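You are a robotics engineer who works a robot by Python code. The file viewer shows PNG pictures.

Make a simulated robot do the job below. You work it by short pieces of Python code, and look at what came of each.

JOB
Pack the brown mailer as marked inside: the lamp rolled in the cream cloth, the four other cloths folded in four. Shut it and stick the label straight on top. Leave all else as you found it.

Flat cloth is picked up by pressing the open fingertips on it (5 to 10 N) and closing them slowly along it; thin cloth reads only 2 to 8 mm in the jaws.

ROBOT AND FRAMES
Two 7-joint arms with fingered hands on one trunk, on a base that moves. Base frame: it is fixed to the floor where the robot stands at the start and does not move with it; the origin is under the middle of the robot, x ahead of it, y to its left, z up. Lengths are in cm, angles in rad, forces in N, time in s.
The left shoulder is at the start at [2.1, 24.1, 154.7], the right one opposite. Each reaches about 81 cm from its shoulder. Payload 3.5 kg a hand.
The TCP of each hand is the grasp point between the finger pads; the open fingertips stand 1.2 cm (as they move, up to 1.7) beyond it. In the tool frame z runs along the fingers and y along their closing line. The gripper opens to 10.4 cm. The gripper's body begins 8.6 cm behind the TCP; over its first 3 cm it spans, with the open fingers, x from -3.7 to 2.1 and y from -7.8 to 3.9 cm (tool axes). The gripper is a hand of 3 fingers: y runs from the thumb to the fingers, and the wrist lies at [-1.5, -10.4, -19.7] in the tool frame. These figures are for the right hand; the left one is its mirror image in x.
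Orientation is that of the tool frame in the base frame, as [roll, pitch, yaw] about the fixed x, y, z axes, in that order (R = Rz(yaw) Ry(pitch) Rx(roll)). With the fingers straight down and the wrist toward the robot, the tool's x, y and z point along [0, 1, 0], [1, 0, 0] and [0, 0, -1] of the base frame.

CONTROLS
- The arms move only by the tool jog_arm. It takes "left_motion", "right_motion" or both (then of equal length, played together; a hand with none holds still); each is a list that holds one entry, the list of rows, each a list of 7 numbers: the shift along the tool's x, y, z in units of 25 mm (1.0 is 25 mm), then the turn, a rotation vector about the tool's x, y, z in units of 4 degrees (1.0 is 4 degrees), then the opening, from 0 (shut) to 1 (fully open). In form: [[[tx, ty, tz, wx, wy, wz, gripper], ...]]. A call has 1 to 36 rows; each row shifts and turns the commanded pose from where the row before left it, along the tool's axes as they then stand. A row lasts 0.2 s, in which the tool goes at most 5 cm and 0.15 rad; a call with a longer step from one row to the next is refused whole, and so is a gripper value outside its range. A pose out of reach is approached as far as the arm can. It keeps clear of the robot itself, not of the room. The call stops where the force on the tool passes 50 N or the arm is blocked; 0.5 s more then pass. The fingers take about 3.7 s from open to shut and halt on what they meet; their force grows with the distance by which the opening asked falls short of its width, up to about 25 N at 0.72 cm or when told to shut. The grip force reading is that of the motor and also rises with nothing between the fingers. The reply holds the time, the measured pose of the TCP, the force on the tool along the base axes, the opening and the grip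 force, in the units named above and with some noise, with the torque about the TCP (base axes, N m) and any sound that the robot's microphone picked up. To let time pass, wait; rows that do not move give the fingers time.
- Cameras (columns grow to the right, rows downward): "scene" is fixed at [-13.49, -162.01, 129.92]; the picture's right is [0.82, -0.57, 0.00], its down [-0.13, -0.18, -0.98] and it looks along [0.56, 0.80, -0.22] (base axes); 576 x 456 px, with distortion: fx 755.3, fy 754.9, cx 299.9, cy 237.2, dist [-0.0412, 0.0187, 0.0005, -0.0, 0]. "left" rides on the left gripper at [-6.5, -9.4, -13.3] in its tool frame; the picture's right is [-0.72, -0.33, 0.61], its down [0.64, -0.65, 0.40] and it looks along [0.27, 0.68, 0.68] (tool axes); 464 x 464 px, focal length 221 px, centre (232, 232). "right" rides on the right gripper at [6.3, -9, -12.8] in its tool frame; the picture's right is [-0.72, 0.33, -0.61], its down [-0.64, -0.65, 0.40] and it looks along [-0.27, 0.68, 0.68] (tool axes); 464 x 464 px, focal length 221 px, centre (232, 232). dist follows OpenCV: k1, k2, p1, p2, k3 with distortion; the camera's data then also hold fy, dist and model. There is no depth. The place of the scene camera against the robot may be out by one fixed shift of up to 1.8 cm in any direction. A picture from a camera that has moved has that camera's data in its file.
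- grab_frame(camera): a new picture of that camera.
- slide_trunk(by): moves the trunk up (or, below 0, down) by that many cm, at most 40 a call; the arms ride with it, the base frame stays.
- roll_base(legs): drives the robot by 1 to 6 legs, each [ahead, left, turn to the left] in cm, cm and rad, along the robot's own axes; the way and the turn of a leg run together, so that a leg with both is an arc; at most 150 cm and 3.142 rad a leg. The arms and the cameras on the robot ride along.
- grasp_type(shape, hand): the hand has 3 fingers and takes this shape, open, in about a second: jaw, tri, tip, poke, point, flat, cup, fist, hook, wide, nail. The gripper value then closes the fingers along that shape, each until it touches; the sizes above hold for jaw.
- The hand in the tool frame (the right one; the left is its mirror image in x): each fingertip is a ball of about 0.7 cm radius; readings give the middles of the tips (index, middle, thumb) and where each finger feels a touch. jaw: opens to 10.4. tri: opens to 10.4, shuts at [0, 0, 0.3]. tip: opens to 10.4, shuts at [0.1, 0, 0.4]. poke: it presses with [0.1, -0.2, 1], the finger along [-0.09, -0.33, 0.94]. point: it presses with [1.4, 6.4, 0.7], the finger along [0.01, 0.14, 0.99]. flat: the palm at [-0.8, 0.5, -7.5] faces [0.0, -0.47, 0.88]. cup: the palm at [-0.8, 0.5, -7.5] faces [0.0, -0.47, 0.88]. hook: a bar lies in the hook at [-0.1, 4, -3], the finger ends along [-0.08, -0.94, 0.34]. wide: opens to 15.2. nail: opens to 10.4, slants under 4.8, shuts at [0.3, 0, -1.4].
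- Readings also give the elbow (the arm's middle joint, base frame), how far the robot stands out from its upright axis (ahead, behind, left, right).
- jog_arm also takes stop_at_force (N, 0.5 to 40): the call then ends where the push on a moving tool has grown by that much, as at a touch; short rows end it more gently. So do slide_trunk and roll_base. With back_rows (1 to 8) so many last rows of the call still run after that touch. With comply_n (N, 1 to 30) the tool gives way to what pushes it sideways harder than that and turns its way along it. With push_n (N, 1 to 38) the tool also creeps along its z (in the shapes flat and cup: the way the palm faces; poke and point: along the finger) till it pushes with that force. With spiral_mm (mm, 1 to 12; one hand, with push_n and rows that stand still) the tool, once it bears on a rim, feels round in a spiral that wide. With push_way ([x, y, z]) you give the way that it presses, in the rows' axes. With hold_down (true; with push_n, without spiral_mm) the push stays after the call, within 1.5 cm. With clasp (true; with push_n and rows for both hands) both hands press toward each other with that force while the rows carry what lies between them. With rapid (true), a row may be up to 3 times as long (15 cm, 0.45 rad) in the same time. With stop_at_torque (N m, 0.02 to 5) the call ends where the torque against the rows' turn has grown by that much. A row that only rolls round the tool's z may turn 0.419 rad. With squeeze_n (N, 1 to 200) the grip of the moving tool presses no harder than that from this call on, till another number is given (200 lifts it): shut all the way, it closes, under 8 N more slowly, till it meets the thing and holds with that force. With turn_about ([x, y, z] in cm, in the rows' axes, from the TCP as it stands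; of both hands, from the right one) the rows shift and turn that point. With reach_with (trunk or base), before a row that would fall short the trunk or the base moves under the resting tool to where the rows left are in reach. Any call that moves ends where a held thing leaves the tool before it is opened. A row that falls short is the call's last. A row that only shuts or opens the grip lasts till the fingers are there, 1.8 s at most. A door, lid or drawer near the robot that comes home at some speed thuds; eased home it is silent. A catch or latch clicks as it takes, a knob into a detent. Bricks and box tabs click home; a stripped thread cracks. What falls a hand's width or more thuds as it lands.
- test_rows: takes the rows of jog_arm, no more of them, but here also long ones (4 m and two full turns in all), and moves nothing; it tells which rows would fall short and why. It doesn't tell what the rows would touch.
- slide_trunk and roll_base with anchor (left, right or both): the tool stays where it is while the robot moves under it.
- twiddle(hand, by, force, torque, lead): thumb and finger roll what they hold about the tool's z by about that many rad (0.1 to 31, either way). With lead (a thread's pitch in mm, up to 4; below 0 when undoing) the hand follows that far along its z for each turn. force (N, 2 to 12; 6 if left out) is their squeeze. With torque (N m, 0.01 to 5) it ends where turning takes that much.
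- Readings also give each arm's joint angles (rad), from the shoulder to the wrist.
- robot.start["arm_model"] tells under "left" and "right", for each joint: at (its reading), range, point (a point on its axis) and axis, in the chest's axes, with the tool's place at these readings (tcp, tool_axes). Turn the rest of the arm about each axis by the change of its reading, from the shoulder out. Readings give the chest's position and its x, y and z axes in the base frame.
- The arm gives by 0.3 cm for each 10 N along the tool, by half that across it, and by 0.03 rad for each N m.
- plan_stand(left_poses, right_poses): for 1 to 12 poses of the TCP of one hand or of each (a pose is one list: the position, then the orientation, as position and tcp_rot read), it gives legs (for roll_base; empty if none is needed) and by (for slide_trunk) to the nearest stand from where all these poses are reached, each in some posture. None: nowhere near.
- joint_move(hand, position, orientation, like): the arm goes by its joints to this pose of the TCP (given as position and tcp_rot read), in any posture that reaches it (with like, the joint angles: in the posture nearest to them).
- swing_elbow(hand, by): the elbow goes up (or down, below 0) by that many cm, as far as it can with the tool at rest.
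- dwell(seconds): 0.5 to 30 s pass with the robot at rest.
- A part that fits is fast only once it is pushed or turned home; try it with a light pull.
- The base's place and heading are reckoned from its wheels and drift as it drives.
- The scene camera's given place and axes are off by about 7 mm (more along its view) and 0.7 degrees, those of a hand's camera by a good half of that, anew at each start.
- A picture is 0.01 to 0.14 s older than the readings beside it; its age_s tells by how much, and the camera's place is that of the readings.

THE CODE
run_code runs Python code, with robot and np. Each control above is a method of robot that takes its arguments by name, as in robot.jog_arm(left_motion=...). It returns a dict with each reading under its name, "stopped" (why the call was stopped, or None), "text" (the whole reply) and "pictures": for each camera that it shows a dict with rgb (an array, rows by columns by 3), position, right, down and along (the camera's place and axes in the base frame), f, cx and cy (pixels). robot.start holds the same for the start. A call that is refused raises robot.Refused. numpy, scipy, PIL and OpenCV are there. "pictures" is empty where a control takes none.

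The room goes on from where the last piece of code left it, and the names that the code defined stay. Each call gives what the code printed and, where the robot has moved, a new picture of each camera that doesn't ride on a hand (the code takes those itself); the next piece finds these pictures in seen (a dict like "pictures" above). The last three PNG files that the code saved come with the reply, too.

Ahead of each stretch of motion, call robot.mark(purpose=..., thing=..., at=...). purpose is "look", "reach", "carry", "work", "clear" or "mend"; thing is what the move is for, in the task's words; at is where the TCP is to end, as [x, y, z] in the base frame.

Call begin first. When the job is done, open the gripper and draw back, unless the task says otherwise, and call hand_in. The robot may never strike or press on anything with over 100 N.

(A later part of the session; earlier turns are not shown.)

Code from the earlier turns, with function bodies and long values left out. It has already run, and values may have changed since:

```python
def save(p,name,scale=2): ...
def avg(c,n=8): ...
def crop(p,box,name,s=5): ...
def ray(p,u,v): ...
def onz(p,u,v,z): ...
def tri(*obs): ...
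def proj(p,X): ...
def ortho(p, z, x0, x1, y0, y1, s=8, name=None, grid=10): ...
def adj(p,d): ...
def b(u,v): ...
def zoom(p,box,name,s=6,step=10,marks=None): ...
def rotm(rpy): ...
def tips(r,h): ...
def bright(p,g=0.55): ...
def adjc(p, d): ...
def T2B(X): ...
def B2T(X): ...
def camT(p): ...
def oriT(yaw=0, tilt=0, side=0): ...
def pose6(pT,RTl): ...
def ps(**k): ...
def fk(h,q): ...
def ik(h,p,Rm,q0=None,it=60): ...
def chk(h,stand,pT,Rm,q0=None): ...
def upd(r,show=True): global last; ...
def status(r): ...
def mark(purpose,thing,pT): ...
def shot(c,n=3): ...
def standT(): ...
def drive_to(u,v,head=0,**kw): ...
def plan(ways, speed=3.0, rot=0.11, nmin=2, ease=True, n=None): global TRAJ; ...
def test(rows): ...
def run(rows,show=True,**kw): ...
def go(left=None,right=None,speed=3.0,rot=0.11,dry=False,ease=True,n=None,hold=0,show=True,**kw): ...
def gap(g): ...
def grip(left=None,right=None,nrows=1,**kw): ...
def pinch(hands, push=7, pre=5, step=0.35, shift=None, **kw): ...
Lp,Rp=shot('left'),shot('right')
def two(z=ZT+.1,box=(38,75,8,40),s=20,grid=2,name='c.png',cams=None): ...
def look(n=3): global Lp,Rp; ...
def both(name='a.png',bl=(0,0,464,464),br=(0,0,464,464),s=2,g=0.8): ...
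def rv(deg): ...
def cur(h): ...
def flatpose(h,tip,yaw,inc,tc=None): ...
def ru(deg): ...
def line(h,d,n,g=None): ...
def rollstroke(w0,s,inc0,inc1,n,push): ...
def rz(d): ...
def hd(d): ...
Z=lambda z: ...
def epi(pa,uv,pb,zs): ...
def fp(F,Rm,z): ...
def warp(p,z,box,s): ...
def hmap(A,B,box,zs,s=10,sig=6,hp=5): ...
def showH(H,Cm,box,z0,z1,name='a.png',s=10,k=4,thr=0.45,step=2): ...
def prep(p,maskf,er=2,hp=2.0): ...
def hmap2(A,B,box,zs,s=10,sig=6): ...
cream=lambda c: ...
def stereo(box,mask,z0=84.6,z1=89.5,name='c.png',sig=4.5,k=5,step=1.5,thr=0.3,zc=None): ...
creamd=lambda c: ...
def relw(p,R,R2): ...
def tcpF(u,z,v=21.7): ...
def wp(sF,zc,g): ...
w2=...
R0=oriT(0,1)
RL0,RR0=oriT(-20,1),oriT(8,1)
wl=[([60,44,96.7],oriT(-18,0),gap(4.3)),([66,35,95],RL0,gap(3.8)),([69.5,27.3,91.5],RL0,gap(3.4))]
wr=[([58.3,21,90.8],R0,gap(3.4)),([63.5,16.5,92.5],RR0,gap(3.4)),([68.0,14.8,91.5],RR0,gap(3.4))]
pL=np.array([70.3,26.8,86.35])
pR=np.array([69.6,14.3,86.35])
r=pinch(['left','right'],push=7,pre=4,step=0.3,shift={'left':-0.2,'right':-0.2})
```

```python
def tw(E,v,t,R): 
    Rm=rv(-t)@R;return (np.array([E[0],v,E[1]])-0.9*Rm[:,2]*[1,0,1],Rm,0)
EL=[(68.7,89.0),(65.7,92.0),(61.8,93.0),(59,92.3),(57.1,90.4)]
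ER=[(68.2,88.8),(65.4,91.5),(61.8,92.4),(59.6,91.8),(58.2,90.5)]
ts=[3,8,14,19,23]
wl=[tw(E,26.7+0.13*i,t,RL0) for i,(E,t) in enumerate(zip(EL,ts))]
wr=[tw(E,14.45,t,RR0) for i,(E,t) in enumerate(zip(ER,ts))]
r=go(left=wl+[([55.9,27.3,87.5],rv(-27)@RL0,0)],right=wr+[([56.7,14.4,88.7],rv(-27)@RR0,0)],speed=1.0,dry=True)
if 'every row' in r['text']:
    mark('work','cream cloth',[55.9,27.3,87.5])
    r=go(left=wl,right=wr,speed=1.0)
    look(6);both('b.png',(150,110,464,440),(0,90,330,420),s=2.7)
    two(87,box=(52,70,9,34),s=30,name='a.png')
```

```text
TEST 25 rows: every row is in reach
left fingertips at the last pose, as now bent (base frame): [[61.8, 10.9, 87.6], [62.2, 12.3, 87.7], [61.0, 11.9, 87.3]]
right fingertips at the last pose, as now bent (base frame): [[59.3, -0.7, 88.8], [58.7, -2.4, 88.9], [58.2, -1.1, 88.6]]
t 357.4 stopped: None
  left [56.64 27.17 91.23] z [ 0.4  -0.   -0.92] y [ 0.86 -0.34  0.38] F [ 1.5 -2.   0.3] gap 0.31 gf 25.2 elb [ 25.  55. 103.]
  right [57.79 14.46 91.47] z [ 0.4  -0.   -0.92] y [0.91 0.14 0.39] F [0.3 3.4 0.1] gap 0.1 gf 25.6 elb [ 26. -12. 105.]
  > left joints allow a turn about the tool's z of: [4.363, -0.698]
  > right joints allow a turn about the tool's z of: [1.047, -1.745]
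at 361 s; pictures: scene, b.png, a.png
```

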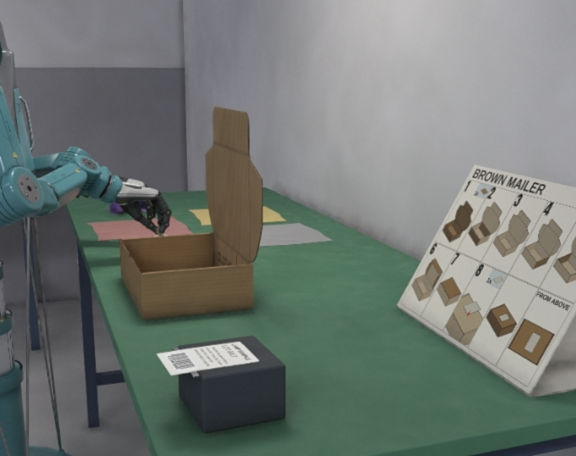

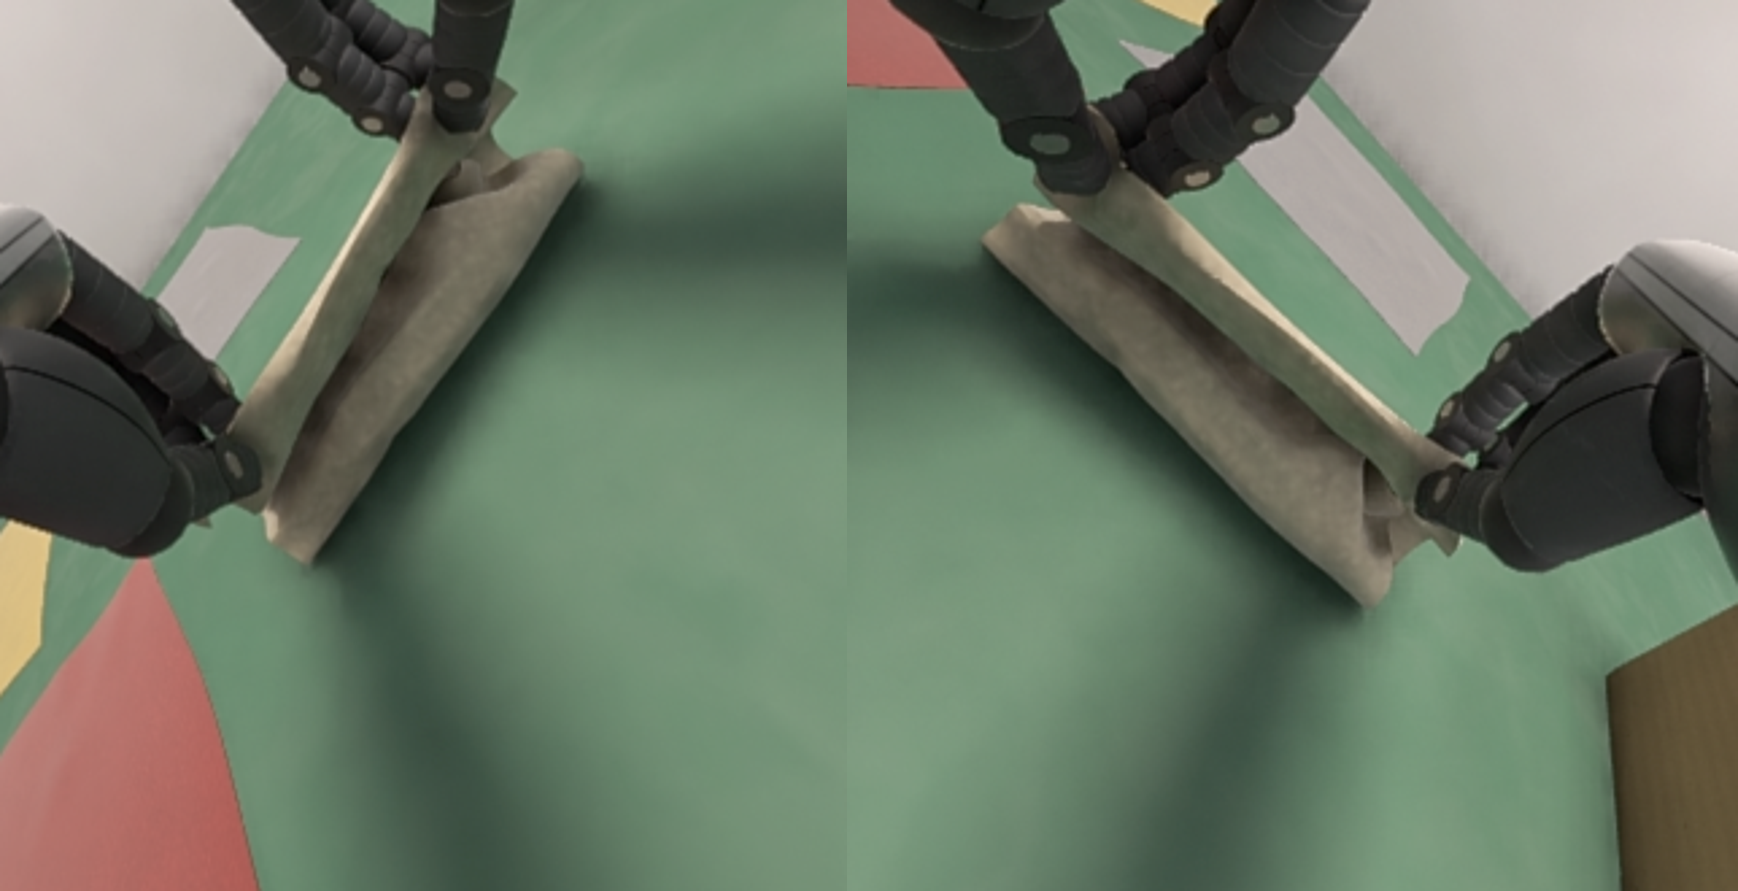

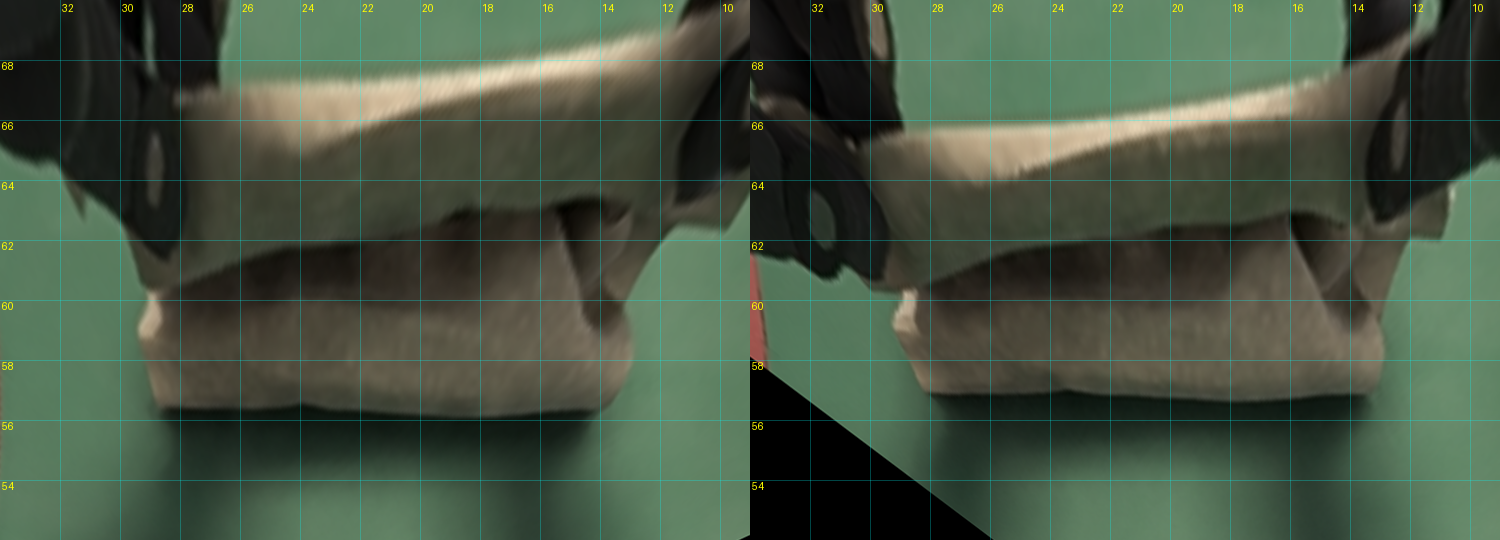

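```python
wl=[([55.9,27.1,89.3],rv(-26)@RL0,0),([55.9,27.1,87.5],rv(-28)@RL0,0)]
wr=[([56.9,14.6,90.0],rv(-26)@RR0,0),([56.5,14.6,88.4],rv(-28)@RR0,0)]
r=go(left=wl,right=wr,speed=0.6,stop_at_force=4)
look(6);both('b.png',(150,110,464,440),(0,90,330,420),s=2.7)
two(86,box=(52,70,9,34),s=30,name='a.png')
```

```text
t 365.6 stopped: None
  left [56.01 27.25 87.52] z [ 0.48  0.   -0.88] y [ 0.83 -0.34  0.45] F [ 1.2 -0.6  0.2] gap 0.3 gf 24.3 elb [ 22.  55. 103.]
  right [56.54 14.62 88.34] z [ 0.48  0.   -0.88] y [0.87 0.14 0.48] F [-0.2  2.4 -0.2] gap 0.1 gf 25.5 elb [ 24. -12. 105.]
  > left joints allow a turn about the tool's z of: [4.363, -0.524]
  > right joints allow a turn about the tool's z of: [1.047, -1.92]
at 369 s; pictures: scene, b.png, a.png
```

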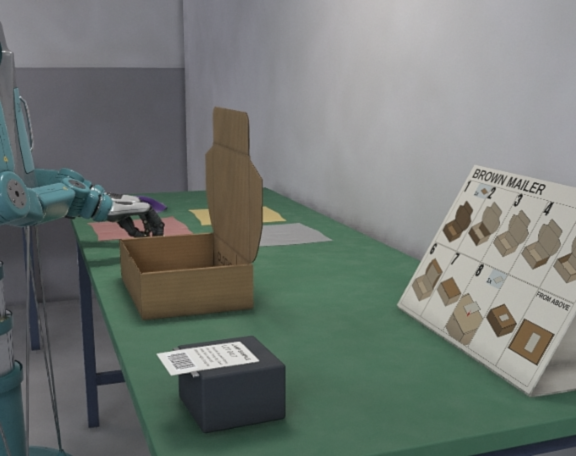

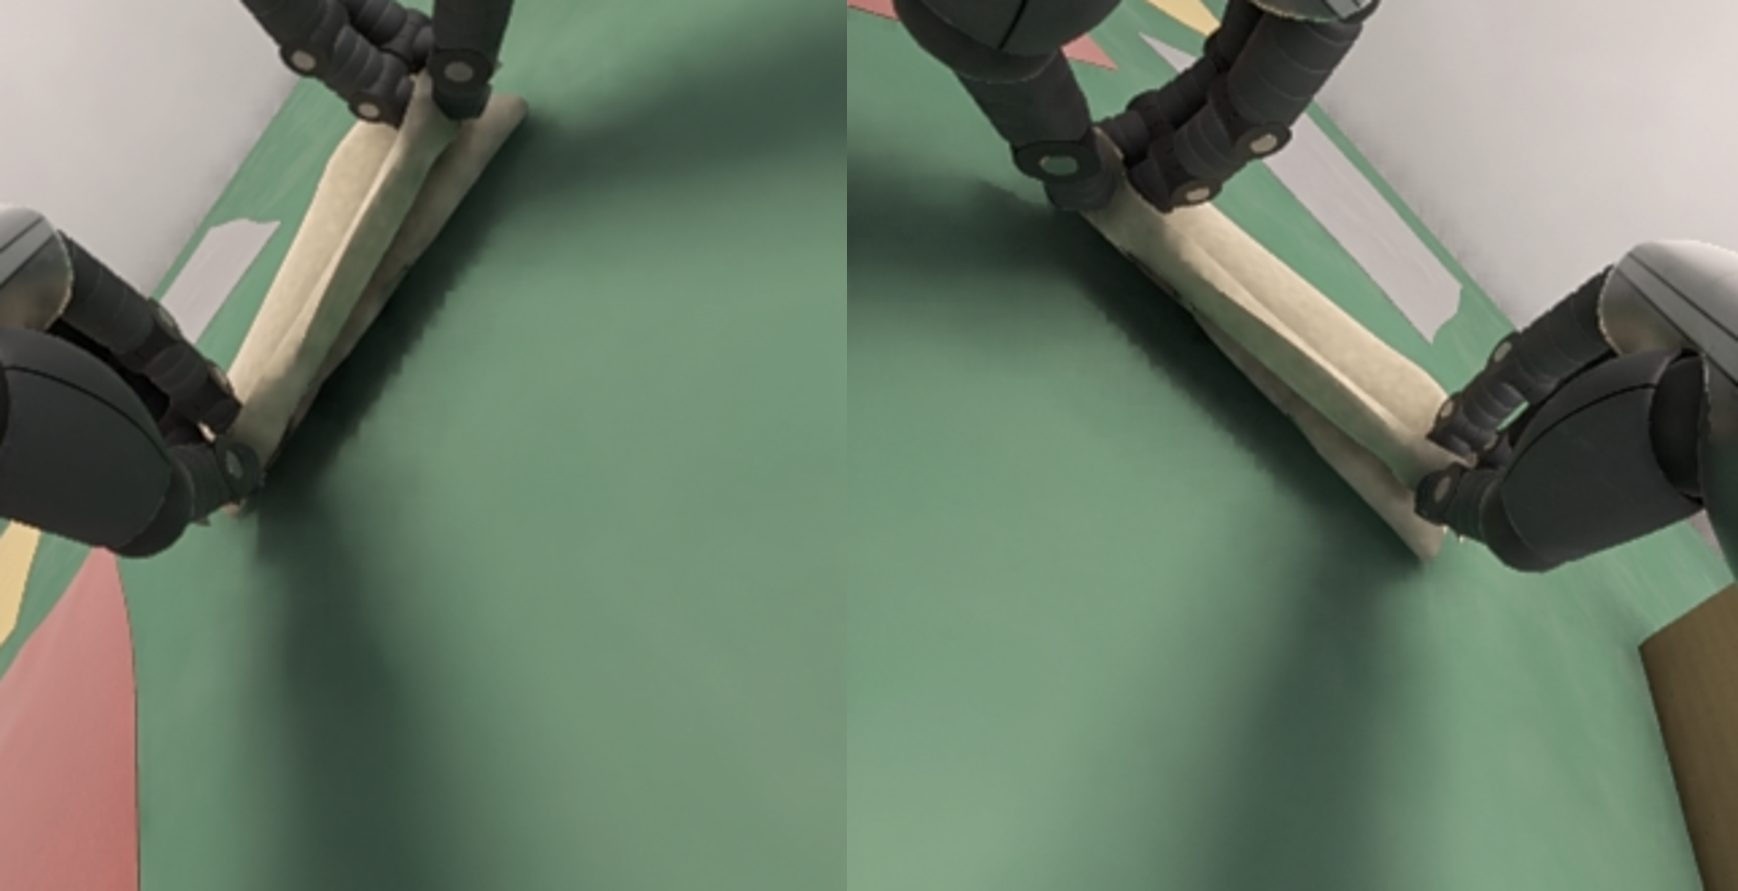

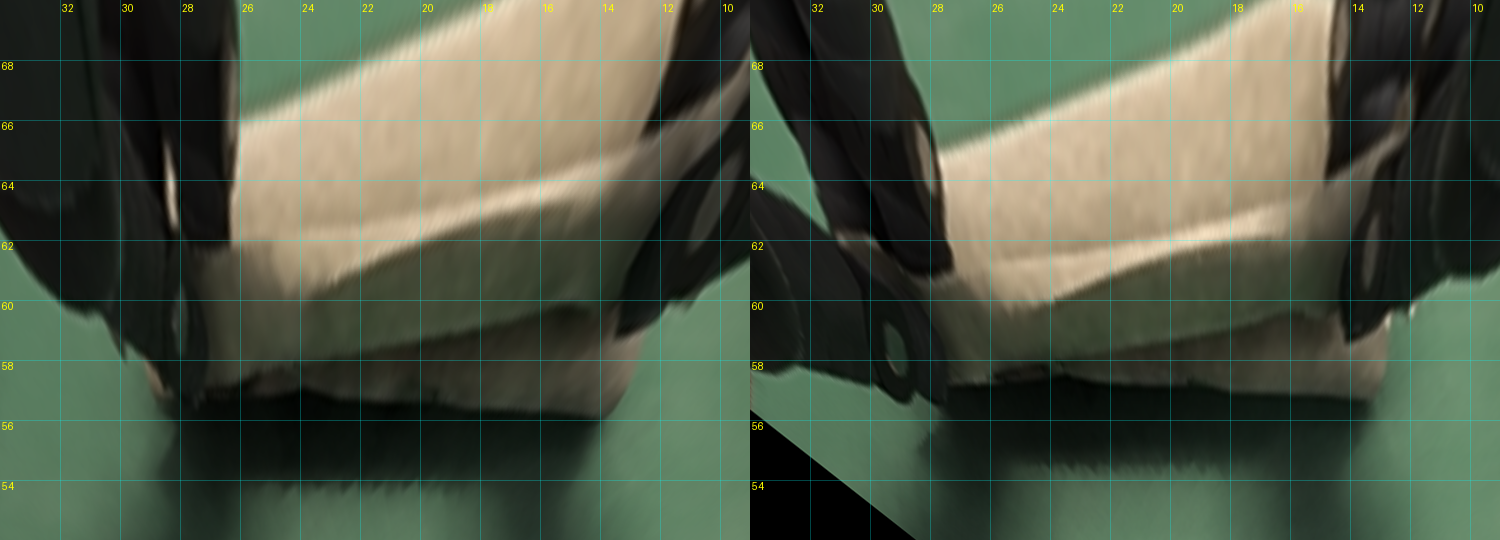

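```python
pl,Rl=cur('left');pr,Rr=cur('right');g=1.7
def relw(p,R,R0_,dz):
    p1=p-R[:,1]*0.8
    return [(p1,R,gap(g)),(p1+[-1.0,0,dz],R,gap(g)),(p1+[-2.0,0,dz+0.3],rv(-22)@R0_,gap(g)),(p1+[-1.5,0,3.5],rv(-14)@R0_,gap(g)),(p1+[0.5,0,6],rv(-8)@R0_,gap(g))]
wl,wr=relw(pl,Rl,RL0,0.0),relw(pr,Rr,RR0,-0.3)
r=go(left=wl,right=wr,speed=0.8,dry=True)
if 'every row' in r['text']:
    mark('clear','cream cloth',wl[-1][0])
    r=go(left=wl[:1],right=wr[:1],n=5,ease=False,hold=1,show=False)
    r=go(left=wl[1:],right=wr[1:],speed=0.9)
    look(8);both('b.png',(150,110,420,400),(20,90,330,380),s=3.2)
    two(86.5,box=(50,68,9,34),s=30,name='a.png')
    H,Cm=stereo((51,66,10,32),creamd,z0=84.4,z1=90,k=6,sig=4)
```

```text
TEST 16 rows: every row is in reach
left fingertips at the last pose, as now bent (base frame): [[61.7, 10.9, 93.0], [62.3, 12.3, 93.1], [60.9, 12.1, 93.0]]
right fingertips at the last pose, as now bent (base frame): [[59.0, -0.5, 93.8], [58.4, -2.2, 93.8], [57.9, -0.9, 93.8]]
t 376.0 stopped: None
  left [55.86 27.53 93.14] z [ 0.16 -0.01 -0.99] y [ 0.93 -0.34  0.15] F [ 0.8  0.5 -0.5] gap 1.25 gf 0.1 elb [ 28.  55. 104.]
  right [56.35 14.5  94.01] z [ 0.16  0.01 -0.99] y [0.98 0.14 0.16] F [0.4 0.3 0.3] gap 1.42 gf 0.1 elb [ 29. -12. 106.]
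  > left joints allow a turn about the tool's z of: [4.189, -0.698]
  > right joints allow a turn about the tool's z of: [1.222, -4.538]
du -0.11 0.31
at 376 s; pictures: scene, b.png, a.png, c.png
```

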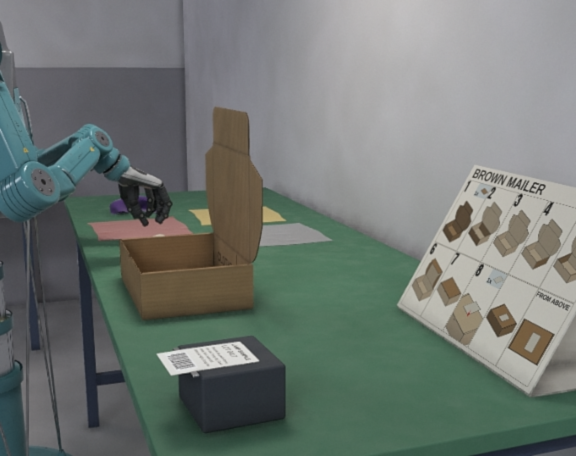

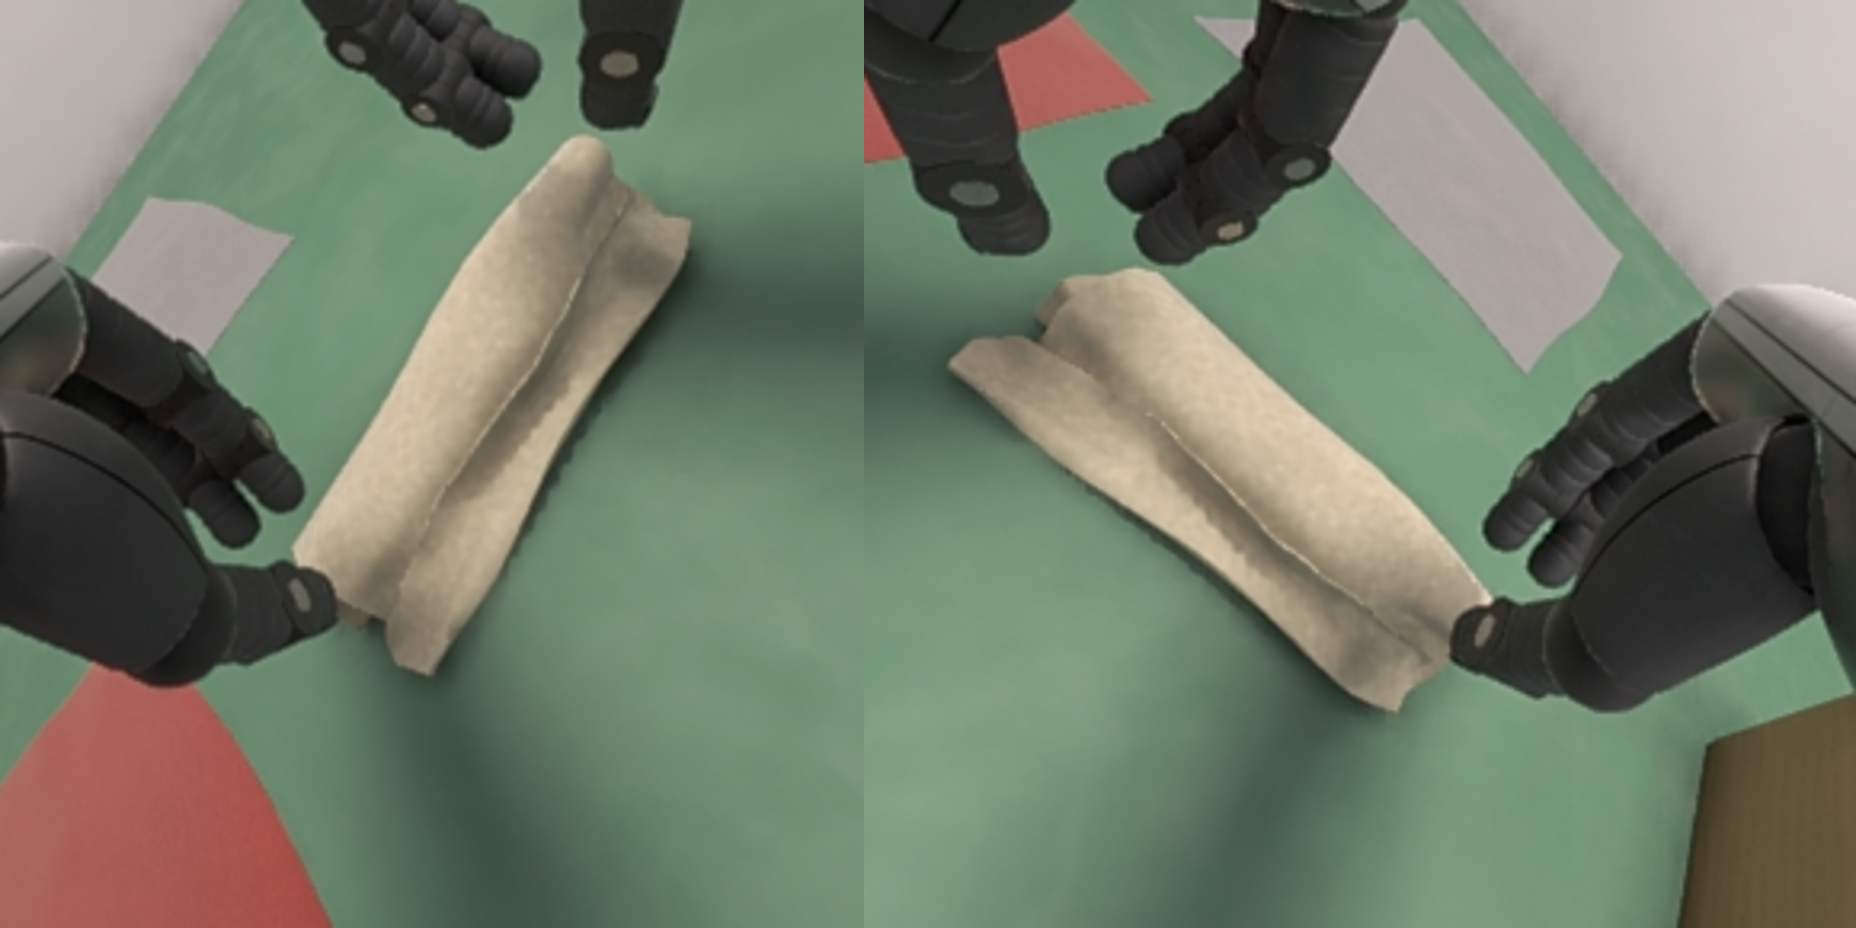

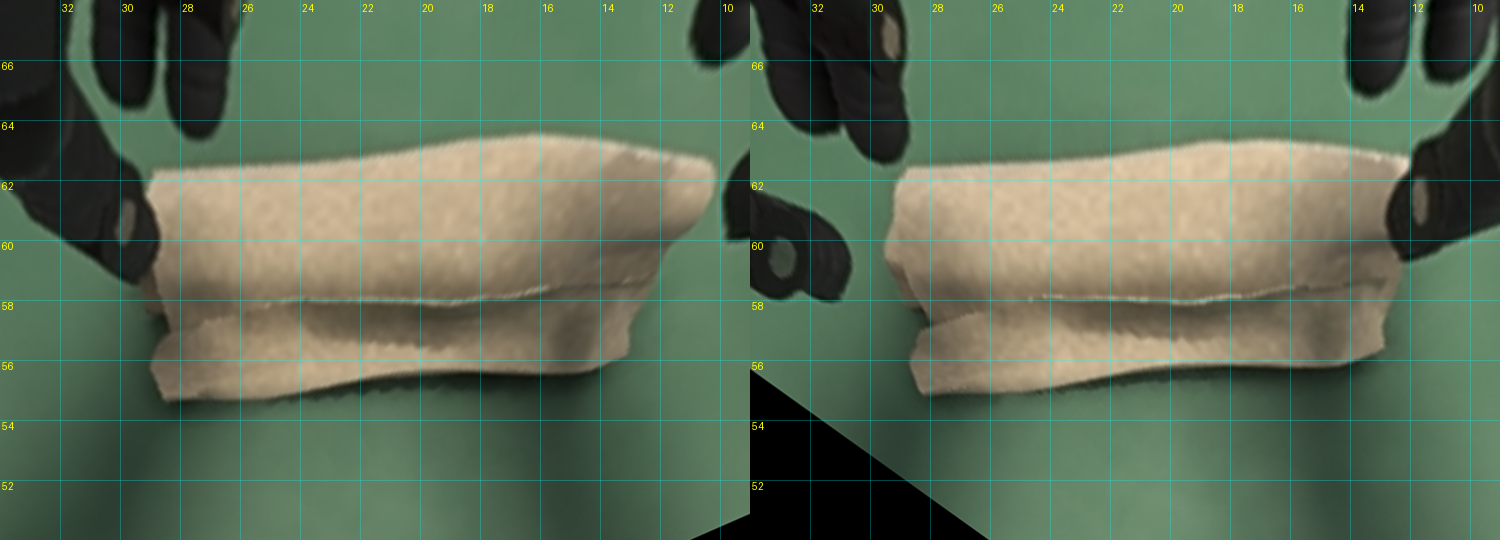

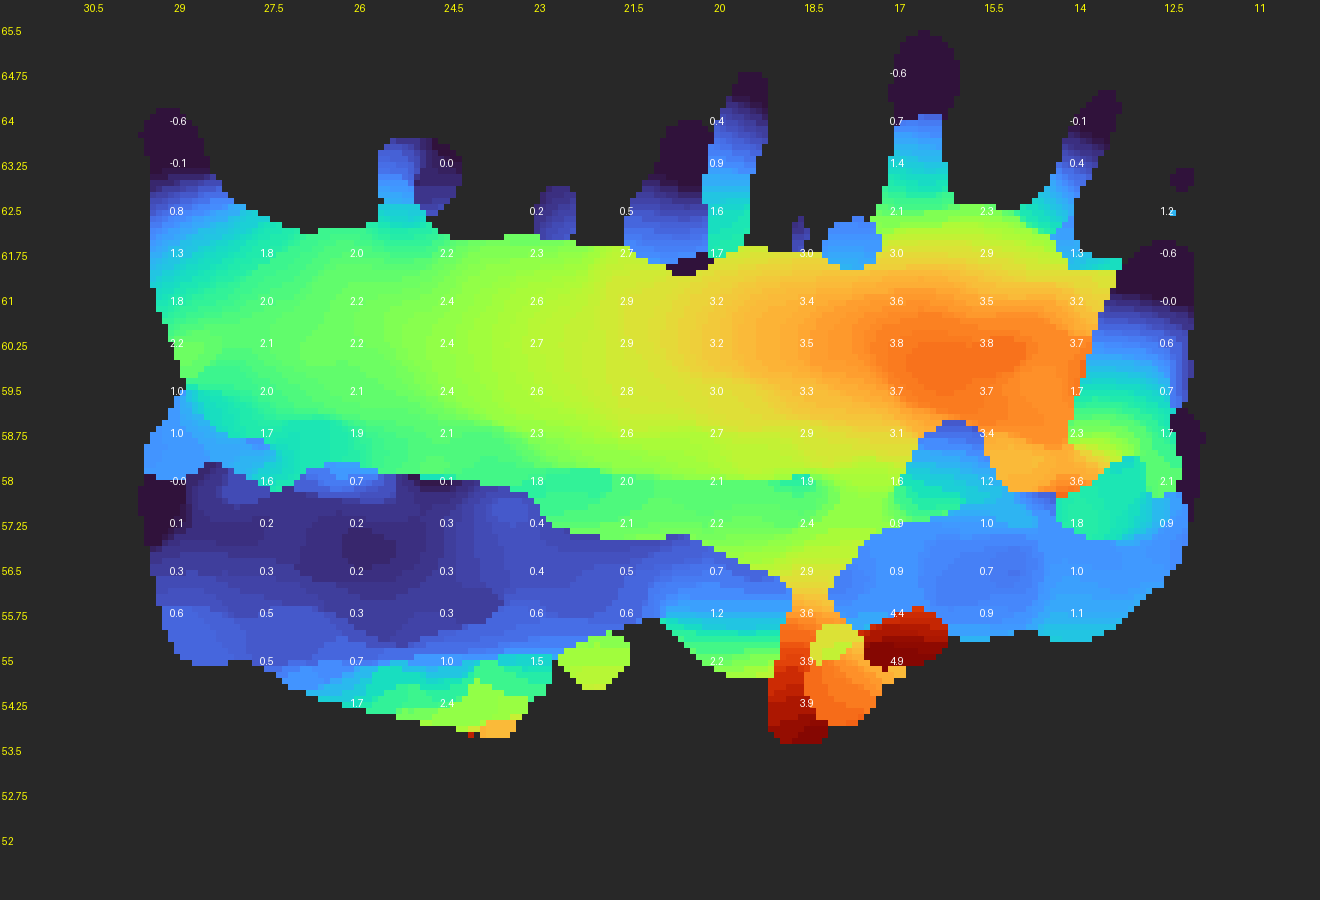

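```python
Rg=oriT(0,1);pg=np.array([60.25,21.3,86.85]);g=4.3
wl=[([57,37,96],oriT(-15,4),gap(3)),([58,44,96.5],oriT(-8,0),gap(4.5))]
wr=[([58.5,18,93.5],oriT(4,4),gap(3)),(pg+[0,0,4.2],Rg,gap(g))]
r=go(left=wl,right=wr,speed=2,dry=True)
if 'every row' in r['text']:
    mark('reach','lamp rolled in the cream cloth',pg)
    r=go(left=wl,right=wr,speed=2,show=False,hold=1)
    r=go(right=[(pg,Rg,gap(g))],speed=0.8,stop_at_force=4,squeeze_n=9)
    if not r['stopped']:
        n=8;r=run({'right':[[0,0,0,0,0,0,gap(g)*(1-(i+1)/n)] for i in range(n)]+[[0,0,0,0,0,0,0]]*2},squeeze_n=9)
    look(4);both('b.png',(290,40,464,240),(70,160,340,400),s=4)
```

```text
TEST 11 rows: every row is in reach
left fingertips at the last pose, as now bent (base frame): [[68.7, 25.9, 96.1], [69.4, 27.5, 96.1], [66.1, 27.7, 96.1]]
right fingertips at the last pose, as now bent (base frame): [[65.3, 4.7, 90.6], [64.9, 3.0, 90.6], [62.1, 4.9, 90.7]]
t 381.0 stopped: None
  left [57.98 43.95 96.53] z [ 0. -0. -1.] y [ 0.99 -0.13  0.  ] F [ 0.7 -0.2 -0.1] gap 4.43 gf 0.1 elb [ 28.  64. 108.]
  right [60.22 21.25 86.76] z [ 0.02 -0.   -1.  ] y [ 1.   -0.    0.02] F [0.4 0.2 0.6] gap 3.98 gf 0.0 elb [ 33.  -3. 105.]
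  > right joints allow a turn about the tool's z of: [0.698, -2.443]
t 383.4 stopped: None
  left [57.97 43.95 96.53] z [ 0. -0. -1.] y [ 0.99 -0.13  0.  ] F [0.4 0.1 0. ] gap 4.43 gf 0.1 elb [ 28.  64. 108.]
  right [60.24 21.25 86.71] z [ 0.02 -0.   -1.  ] y [ 1.   -0.    0.02] F [0.6 0.1 3. ] gap 2.35 gf 8.7 elb [ 33.  -3. 105.]
  > left_mean force: [0.47, -0.18, -0.32]
  > right_mean force: [0.45, -0.02, 1.53]
  > right joints allow a turn about the tool's z of: [0.698, -2.443]
at 386 s; pictures: scene, b.png
```

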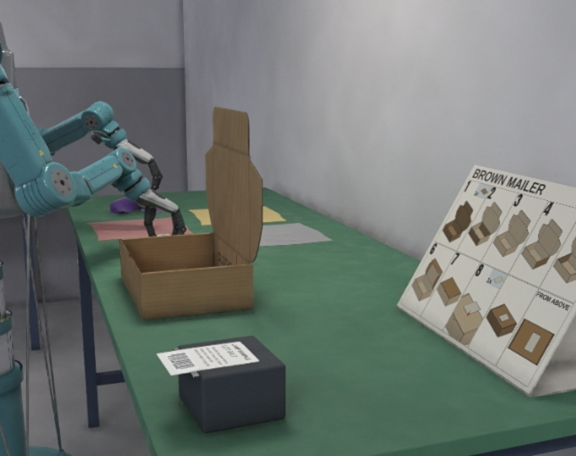

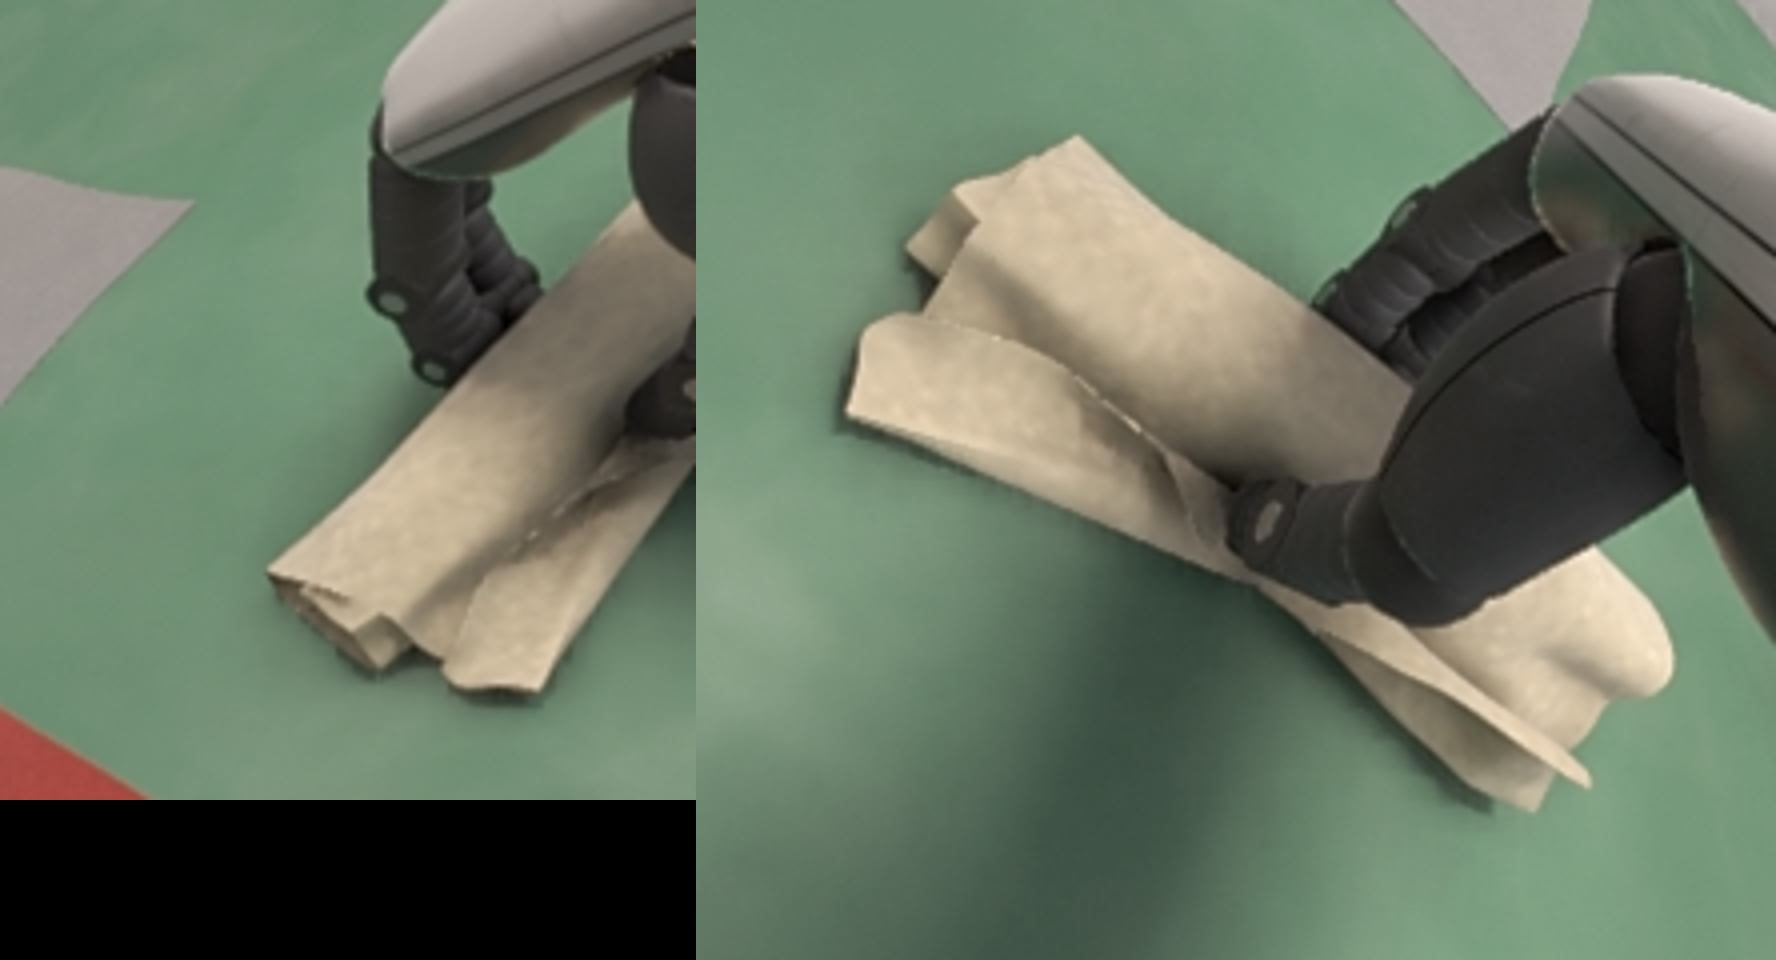

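```python
mark('carry','lamp rolled in the cream cloth',[56.8,-26.2,87.2])
r=go(right=[([60.2,21.2,89.5],Rg,0),([58.5,18.5,95.5],oriT(22,-3),0)],speed=1.1)
look(4);both('b.png',(290,0,464,200),(70,160,340,400),s=4)
S=shot('scene',6);zoom(bright(S,0.8),(110,170,210,250),'s.png',s=9,step=0)
```

```text
t 388.6 stopped: None
  left [57.98 43.95 96.53] z [ 0. -0. -1.] y [ 0.99 -0.13  0.  ] F [ 0.7 -0.2 -0.2] gap 4.43 gf 0.0 elb [ 28.  64. 108.]
  right [58.54 18.51 95.66] z [-0.05 -0.02 -1.  ] y [ 0.92  0.38 -0.05] F [ 0.4  0.1 -0.3] gap 2.37 gf 9.0 elb [ 35.  -9. 107.]
  > right joints allow a turn about the tool's z of: [1.047, -3.491]
at 393 s; pictures: scene, b.png, s.png
```

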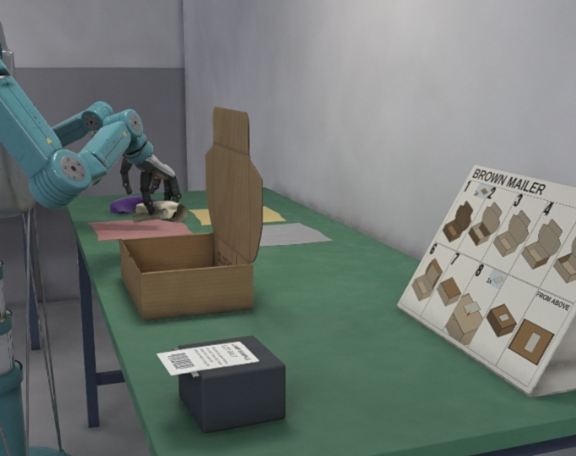

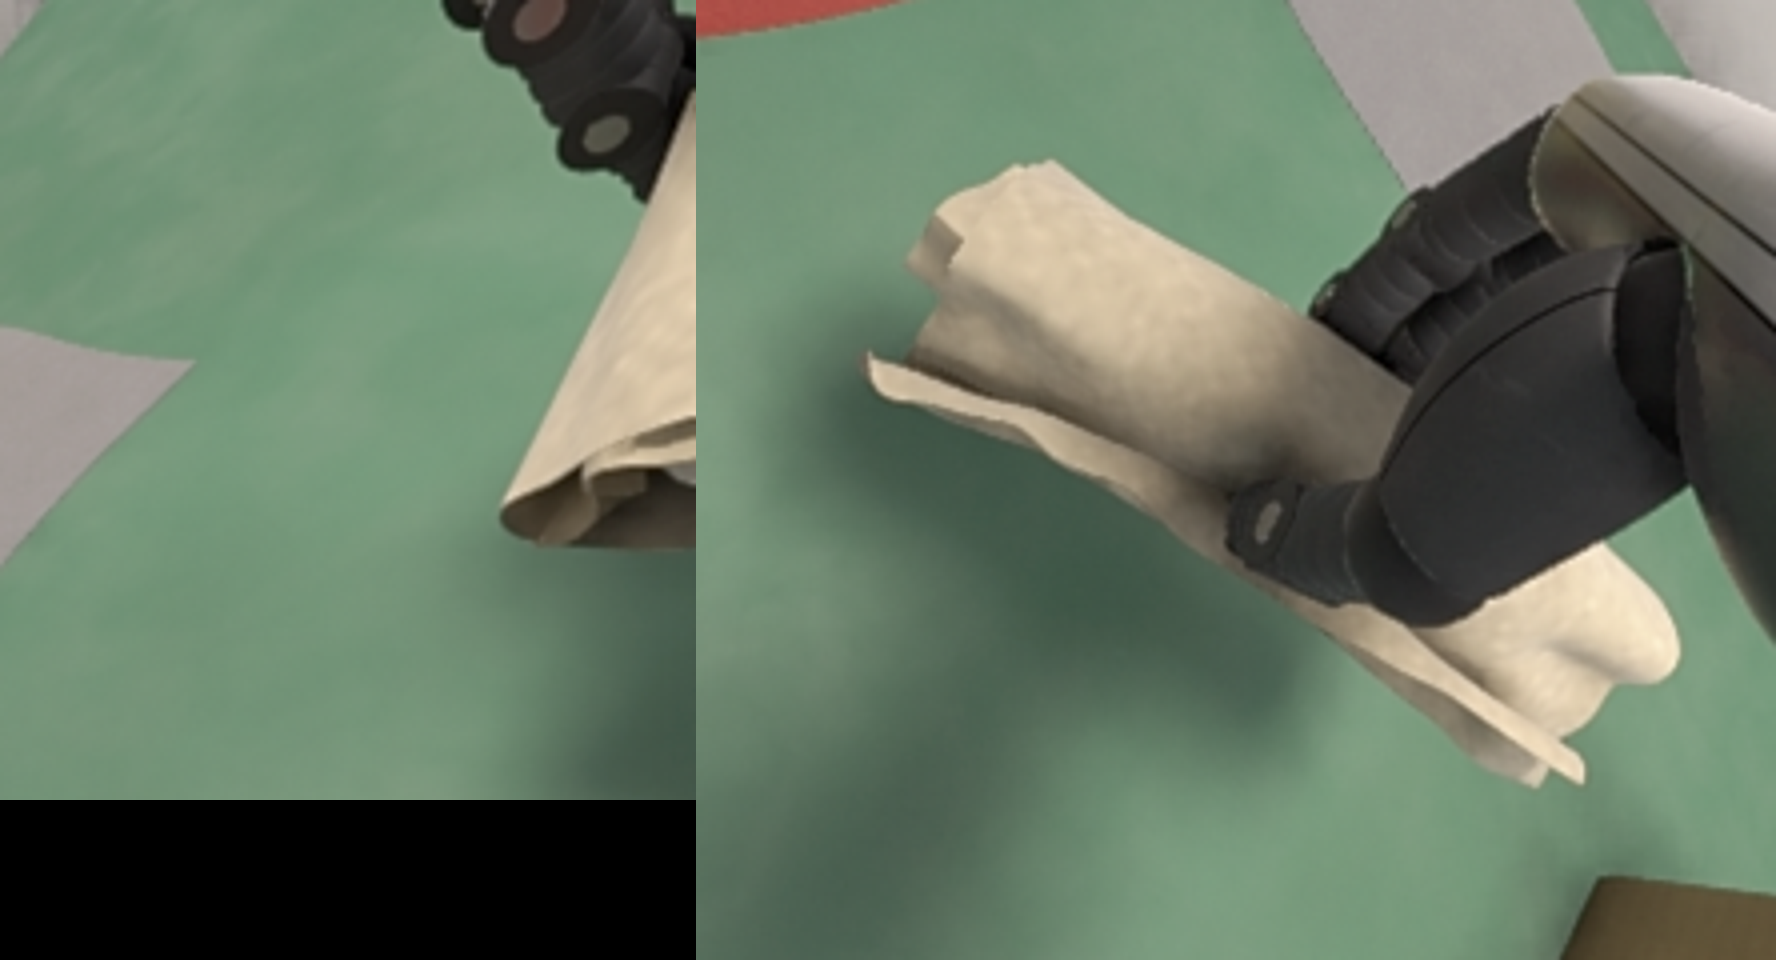

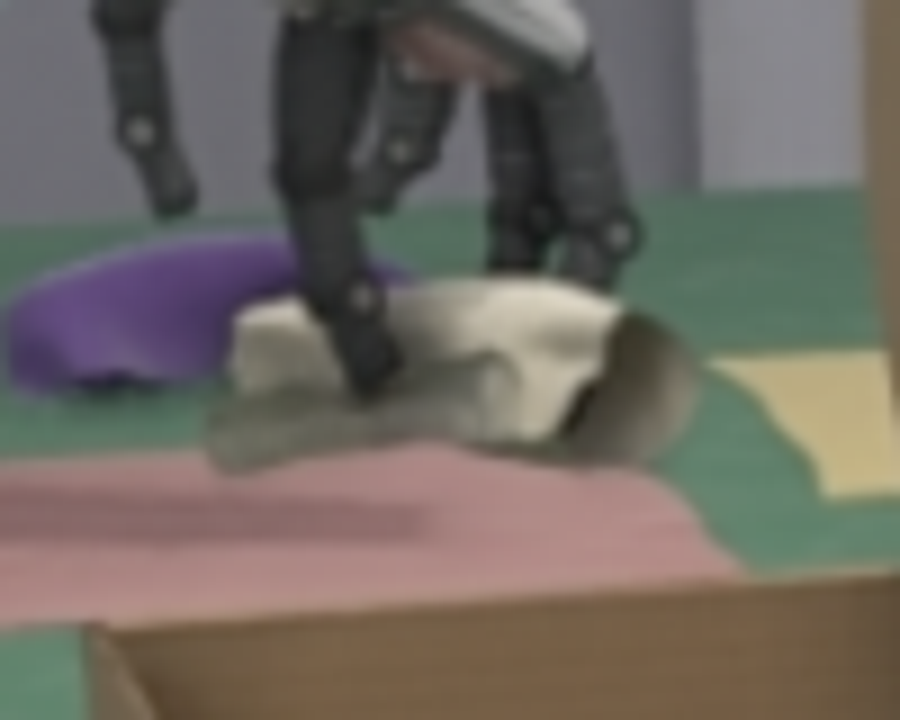

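```python
wr=[([55.5,10,99.5],oriT(52,-8),0),([54.5,-4,100.5],oriT(80,-14),0),([56.3,-17,98],oriT(90,-17),0)]
w2=[([56.8,-19.5,92],oriT(90,-17),0),([56.8,-21.5,89],oriT(90,-17),0),([56.8,-26.2,87.4],oriT(90,-15),0)]
r=go(right=wr+w2,speed=2.5,rot=0.1,dry=True)
if 'every row' in r['text']:
    r=go(right=wr,speed=2.5,rot=0.1)
    look(6);save(bright(Rp,0.7),'r.png')
    ortho(bright(Rp,0.7),93.2,42,72,-38,4,22,'a.png',2)
    ortho(bright(Rp,0.7),85.3,42,72,-38,4,22,'b.png',2)
```

```text
TEST 25 rows: every row is in reach
right fingertips at the last pose, as now bent (base frame): [[47.5, -38.6, 86.5], [49.2, -38.9, 86.5], [47.2, -42.0, 87.6]]
t 399.7 stopped: None
  left [57.97 43.95 96.53] z [ 0. -0. -1.] y [ 0.99 -0.13  0.  ] F [ 0.5 -0.2 -0.2] gap 4.43 gf 0.0 elb [ 28.  64. 108.]
  right [ 56.12 -17.    98.01] z [ 0.   -0.29 -0.96] y [ 0.01  0.96 -0.29] F [ 0.8  0.4 -0.3] gap 2.37 gf 8.7 elb [ 30. -26. 121.]
  > right joints allow a turn about the tool's z of: [5.585, -2.269]
at 403 s; pictures: scene, r.png, a.png, b.png
```

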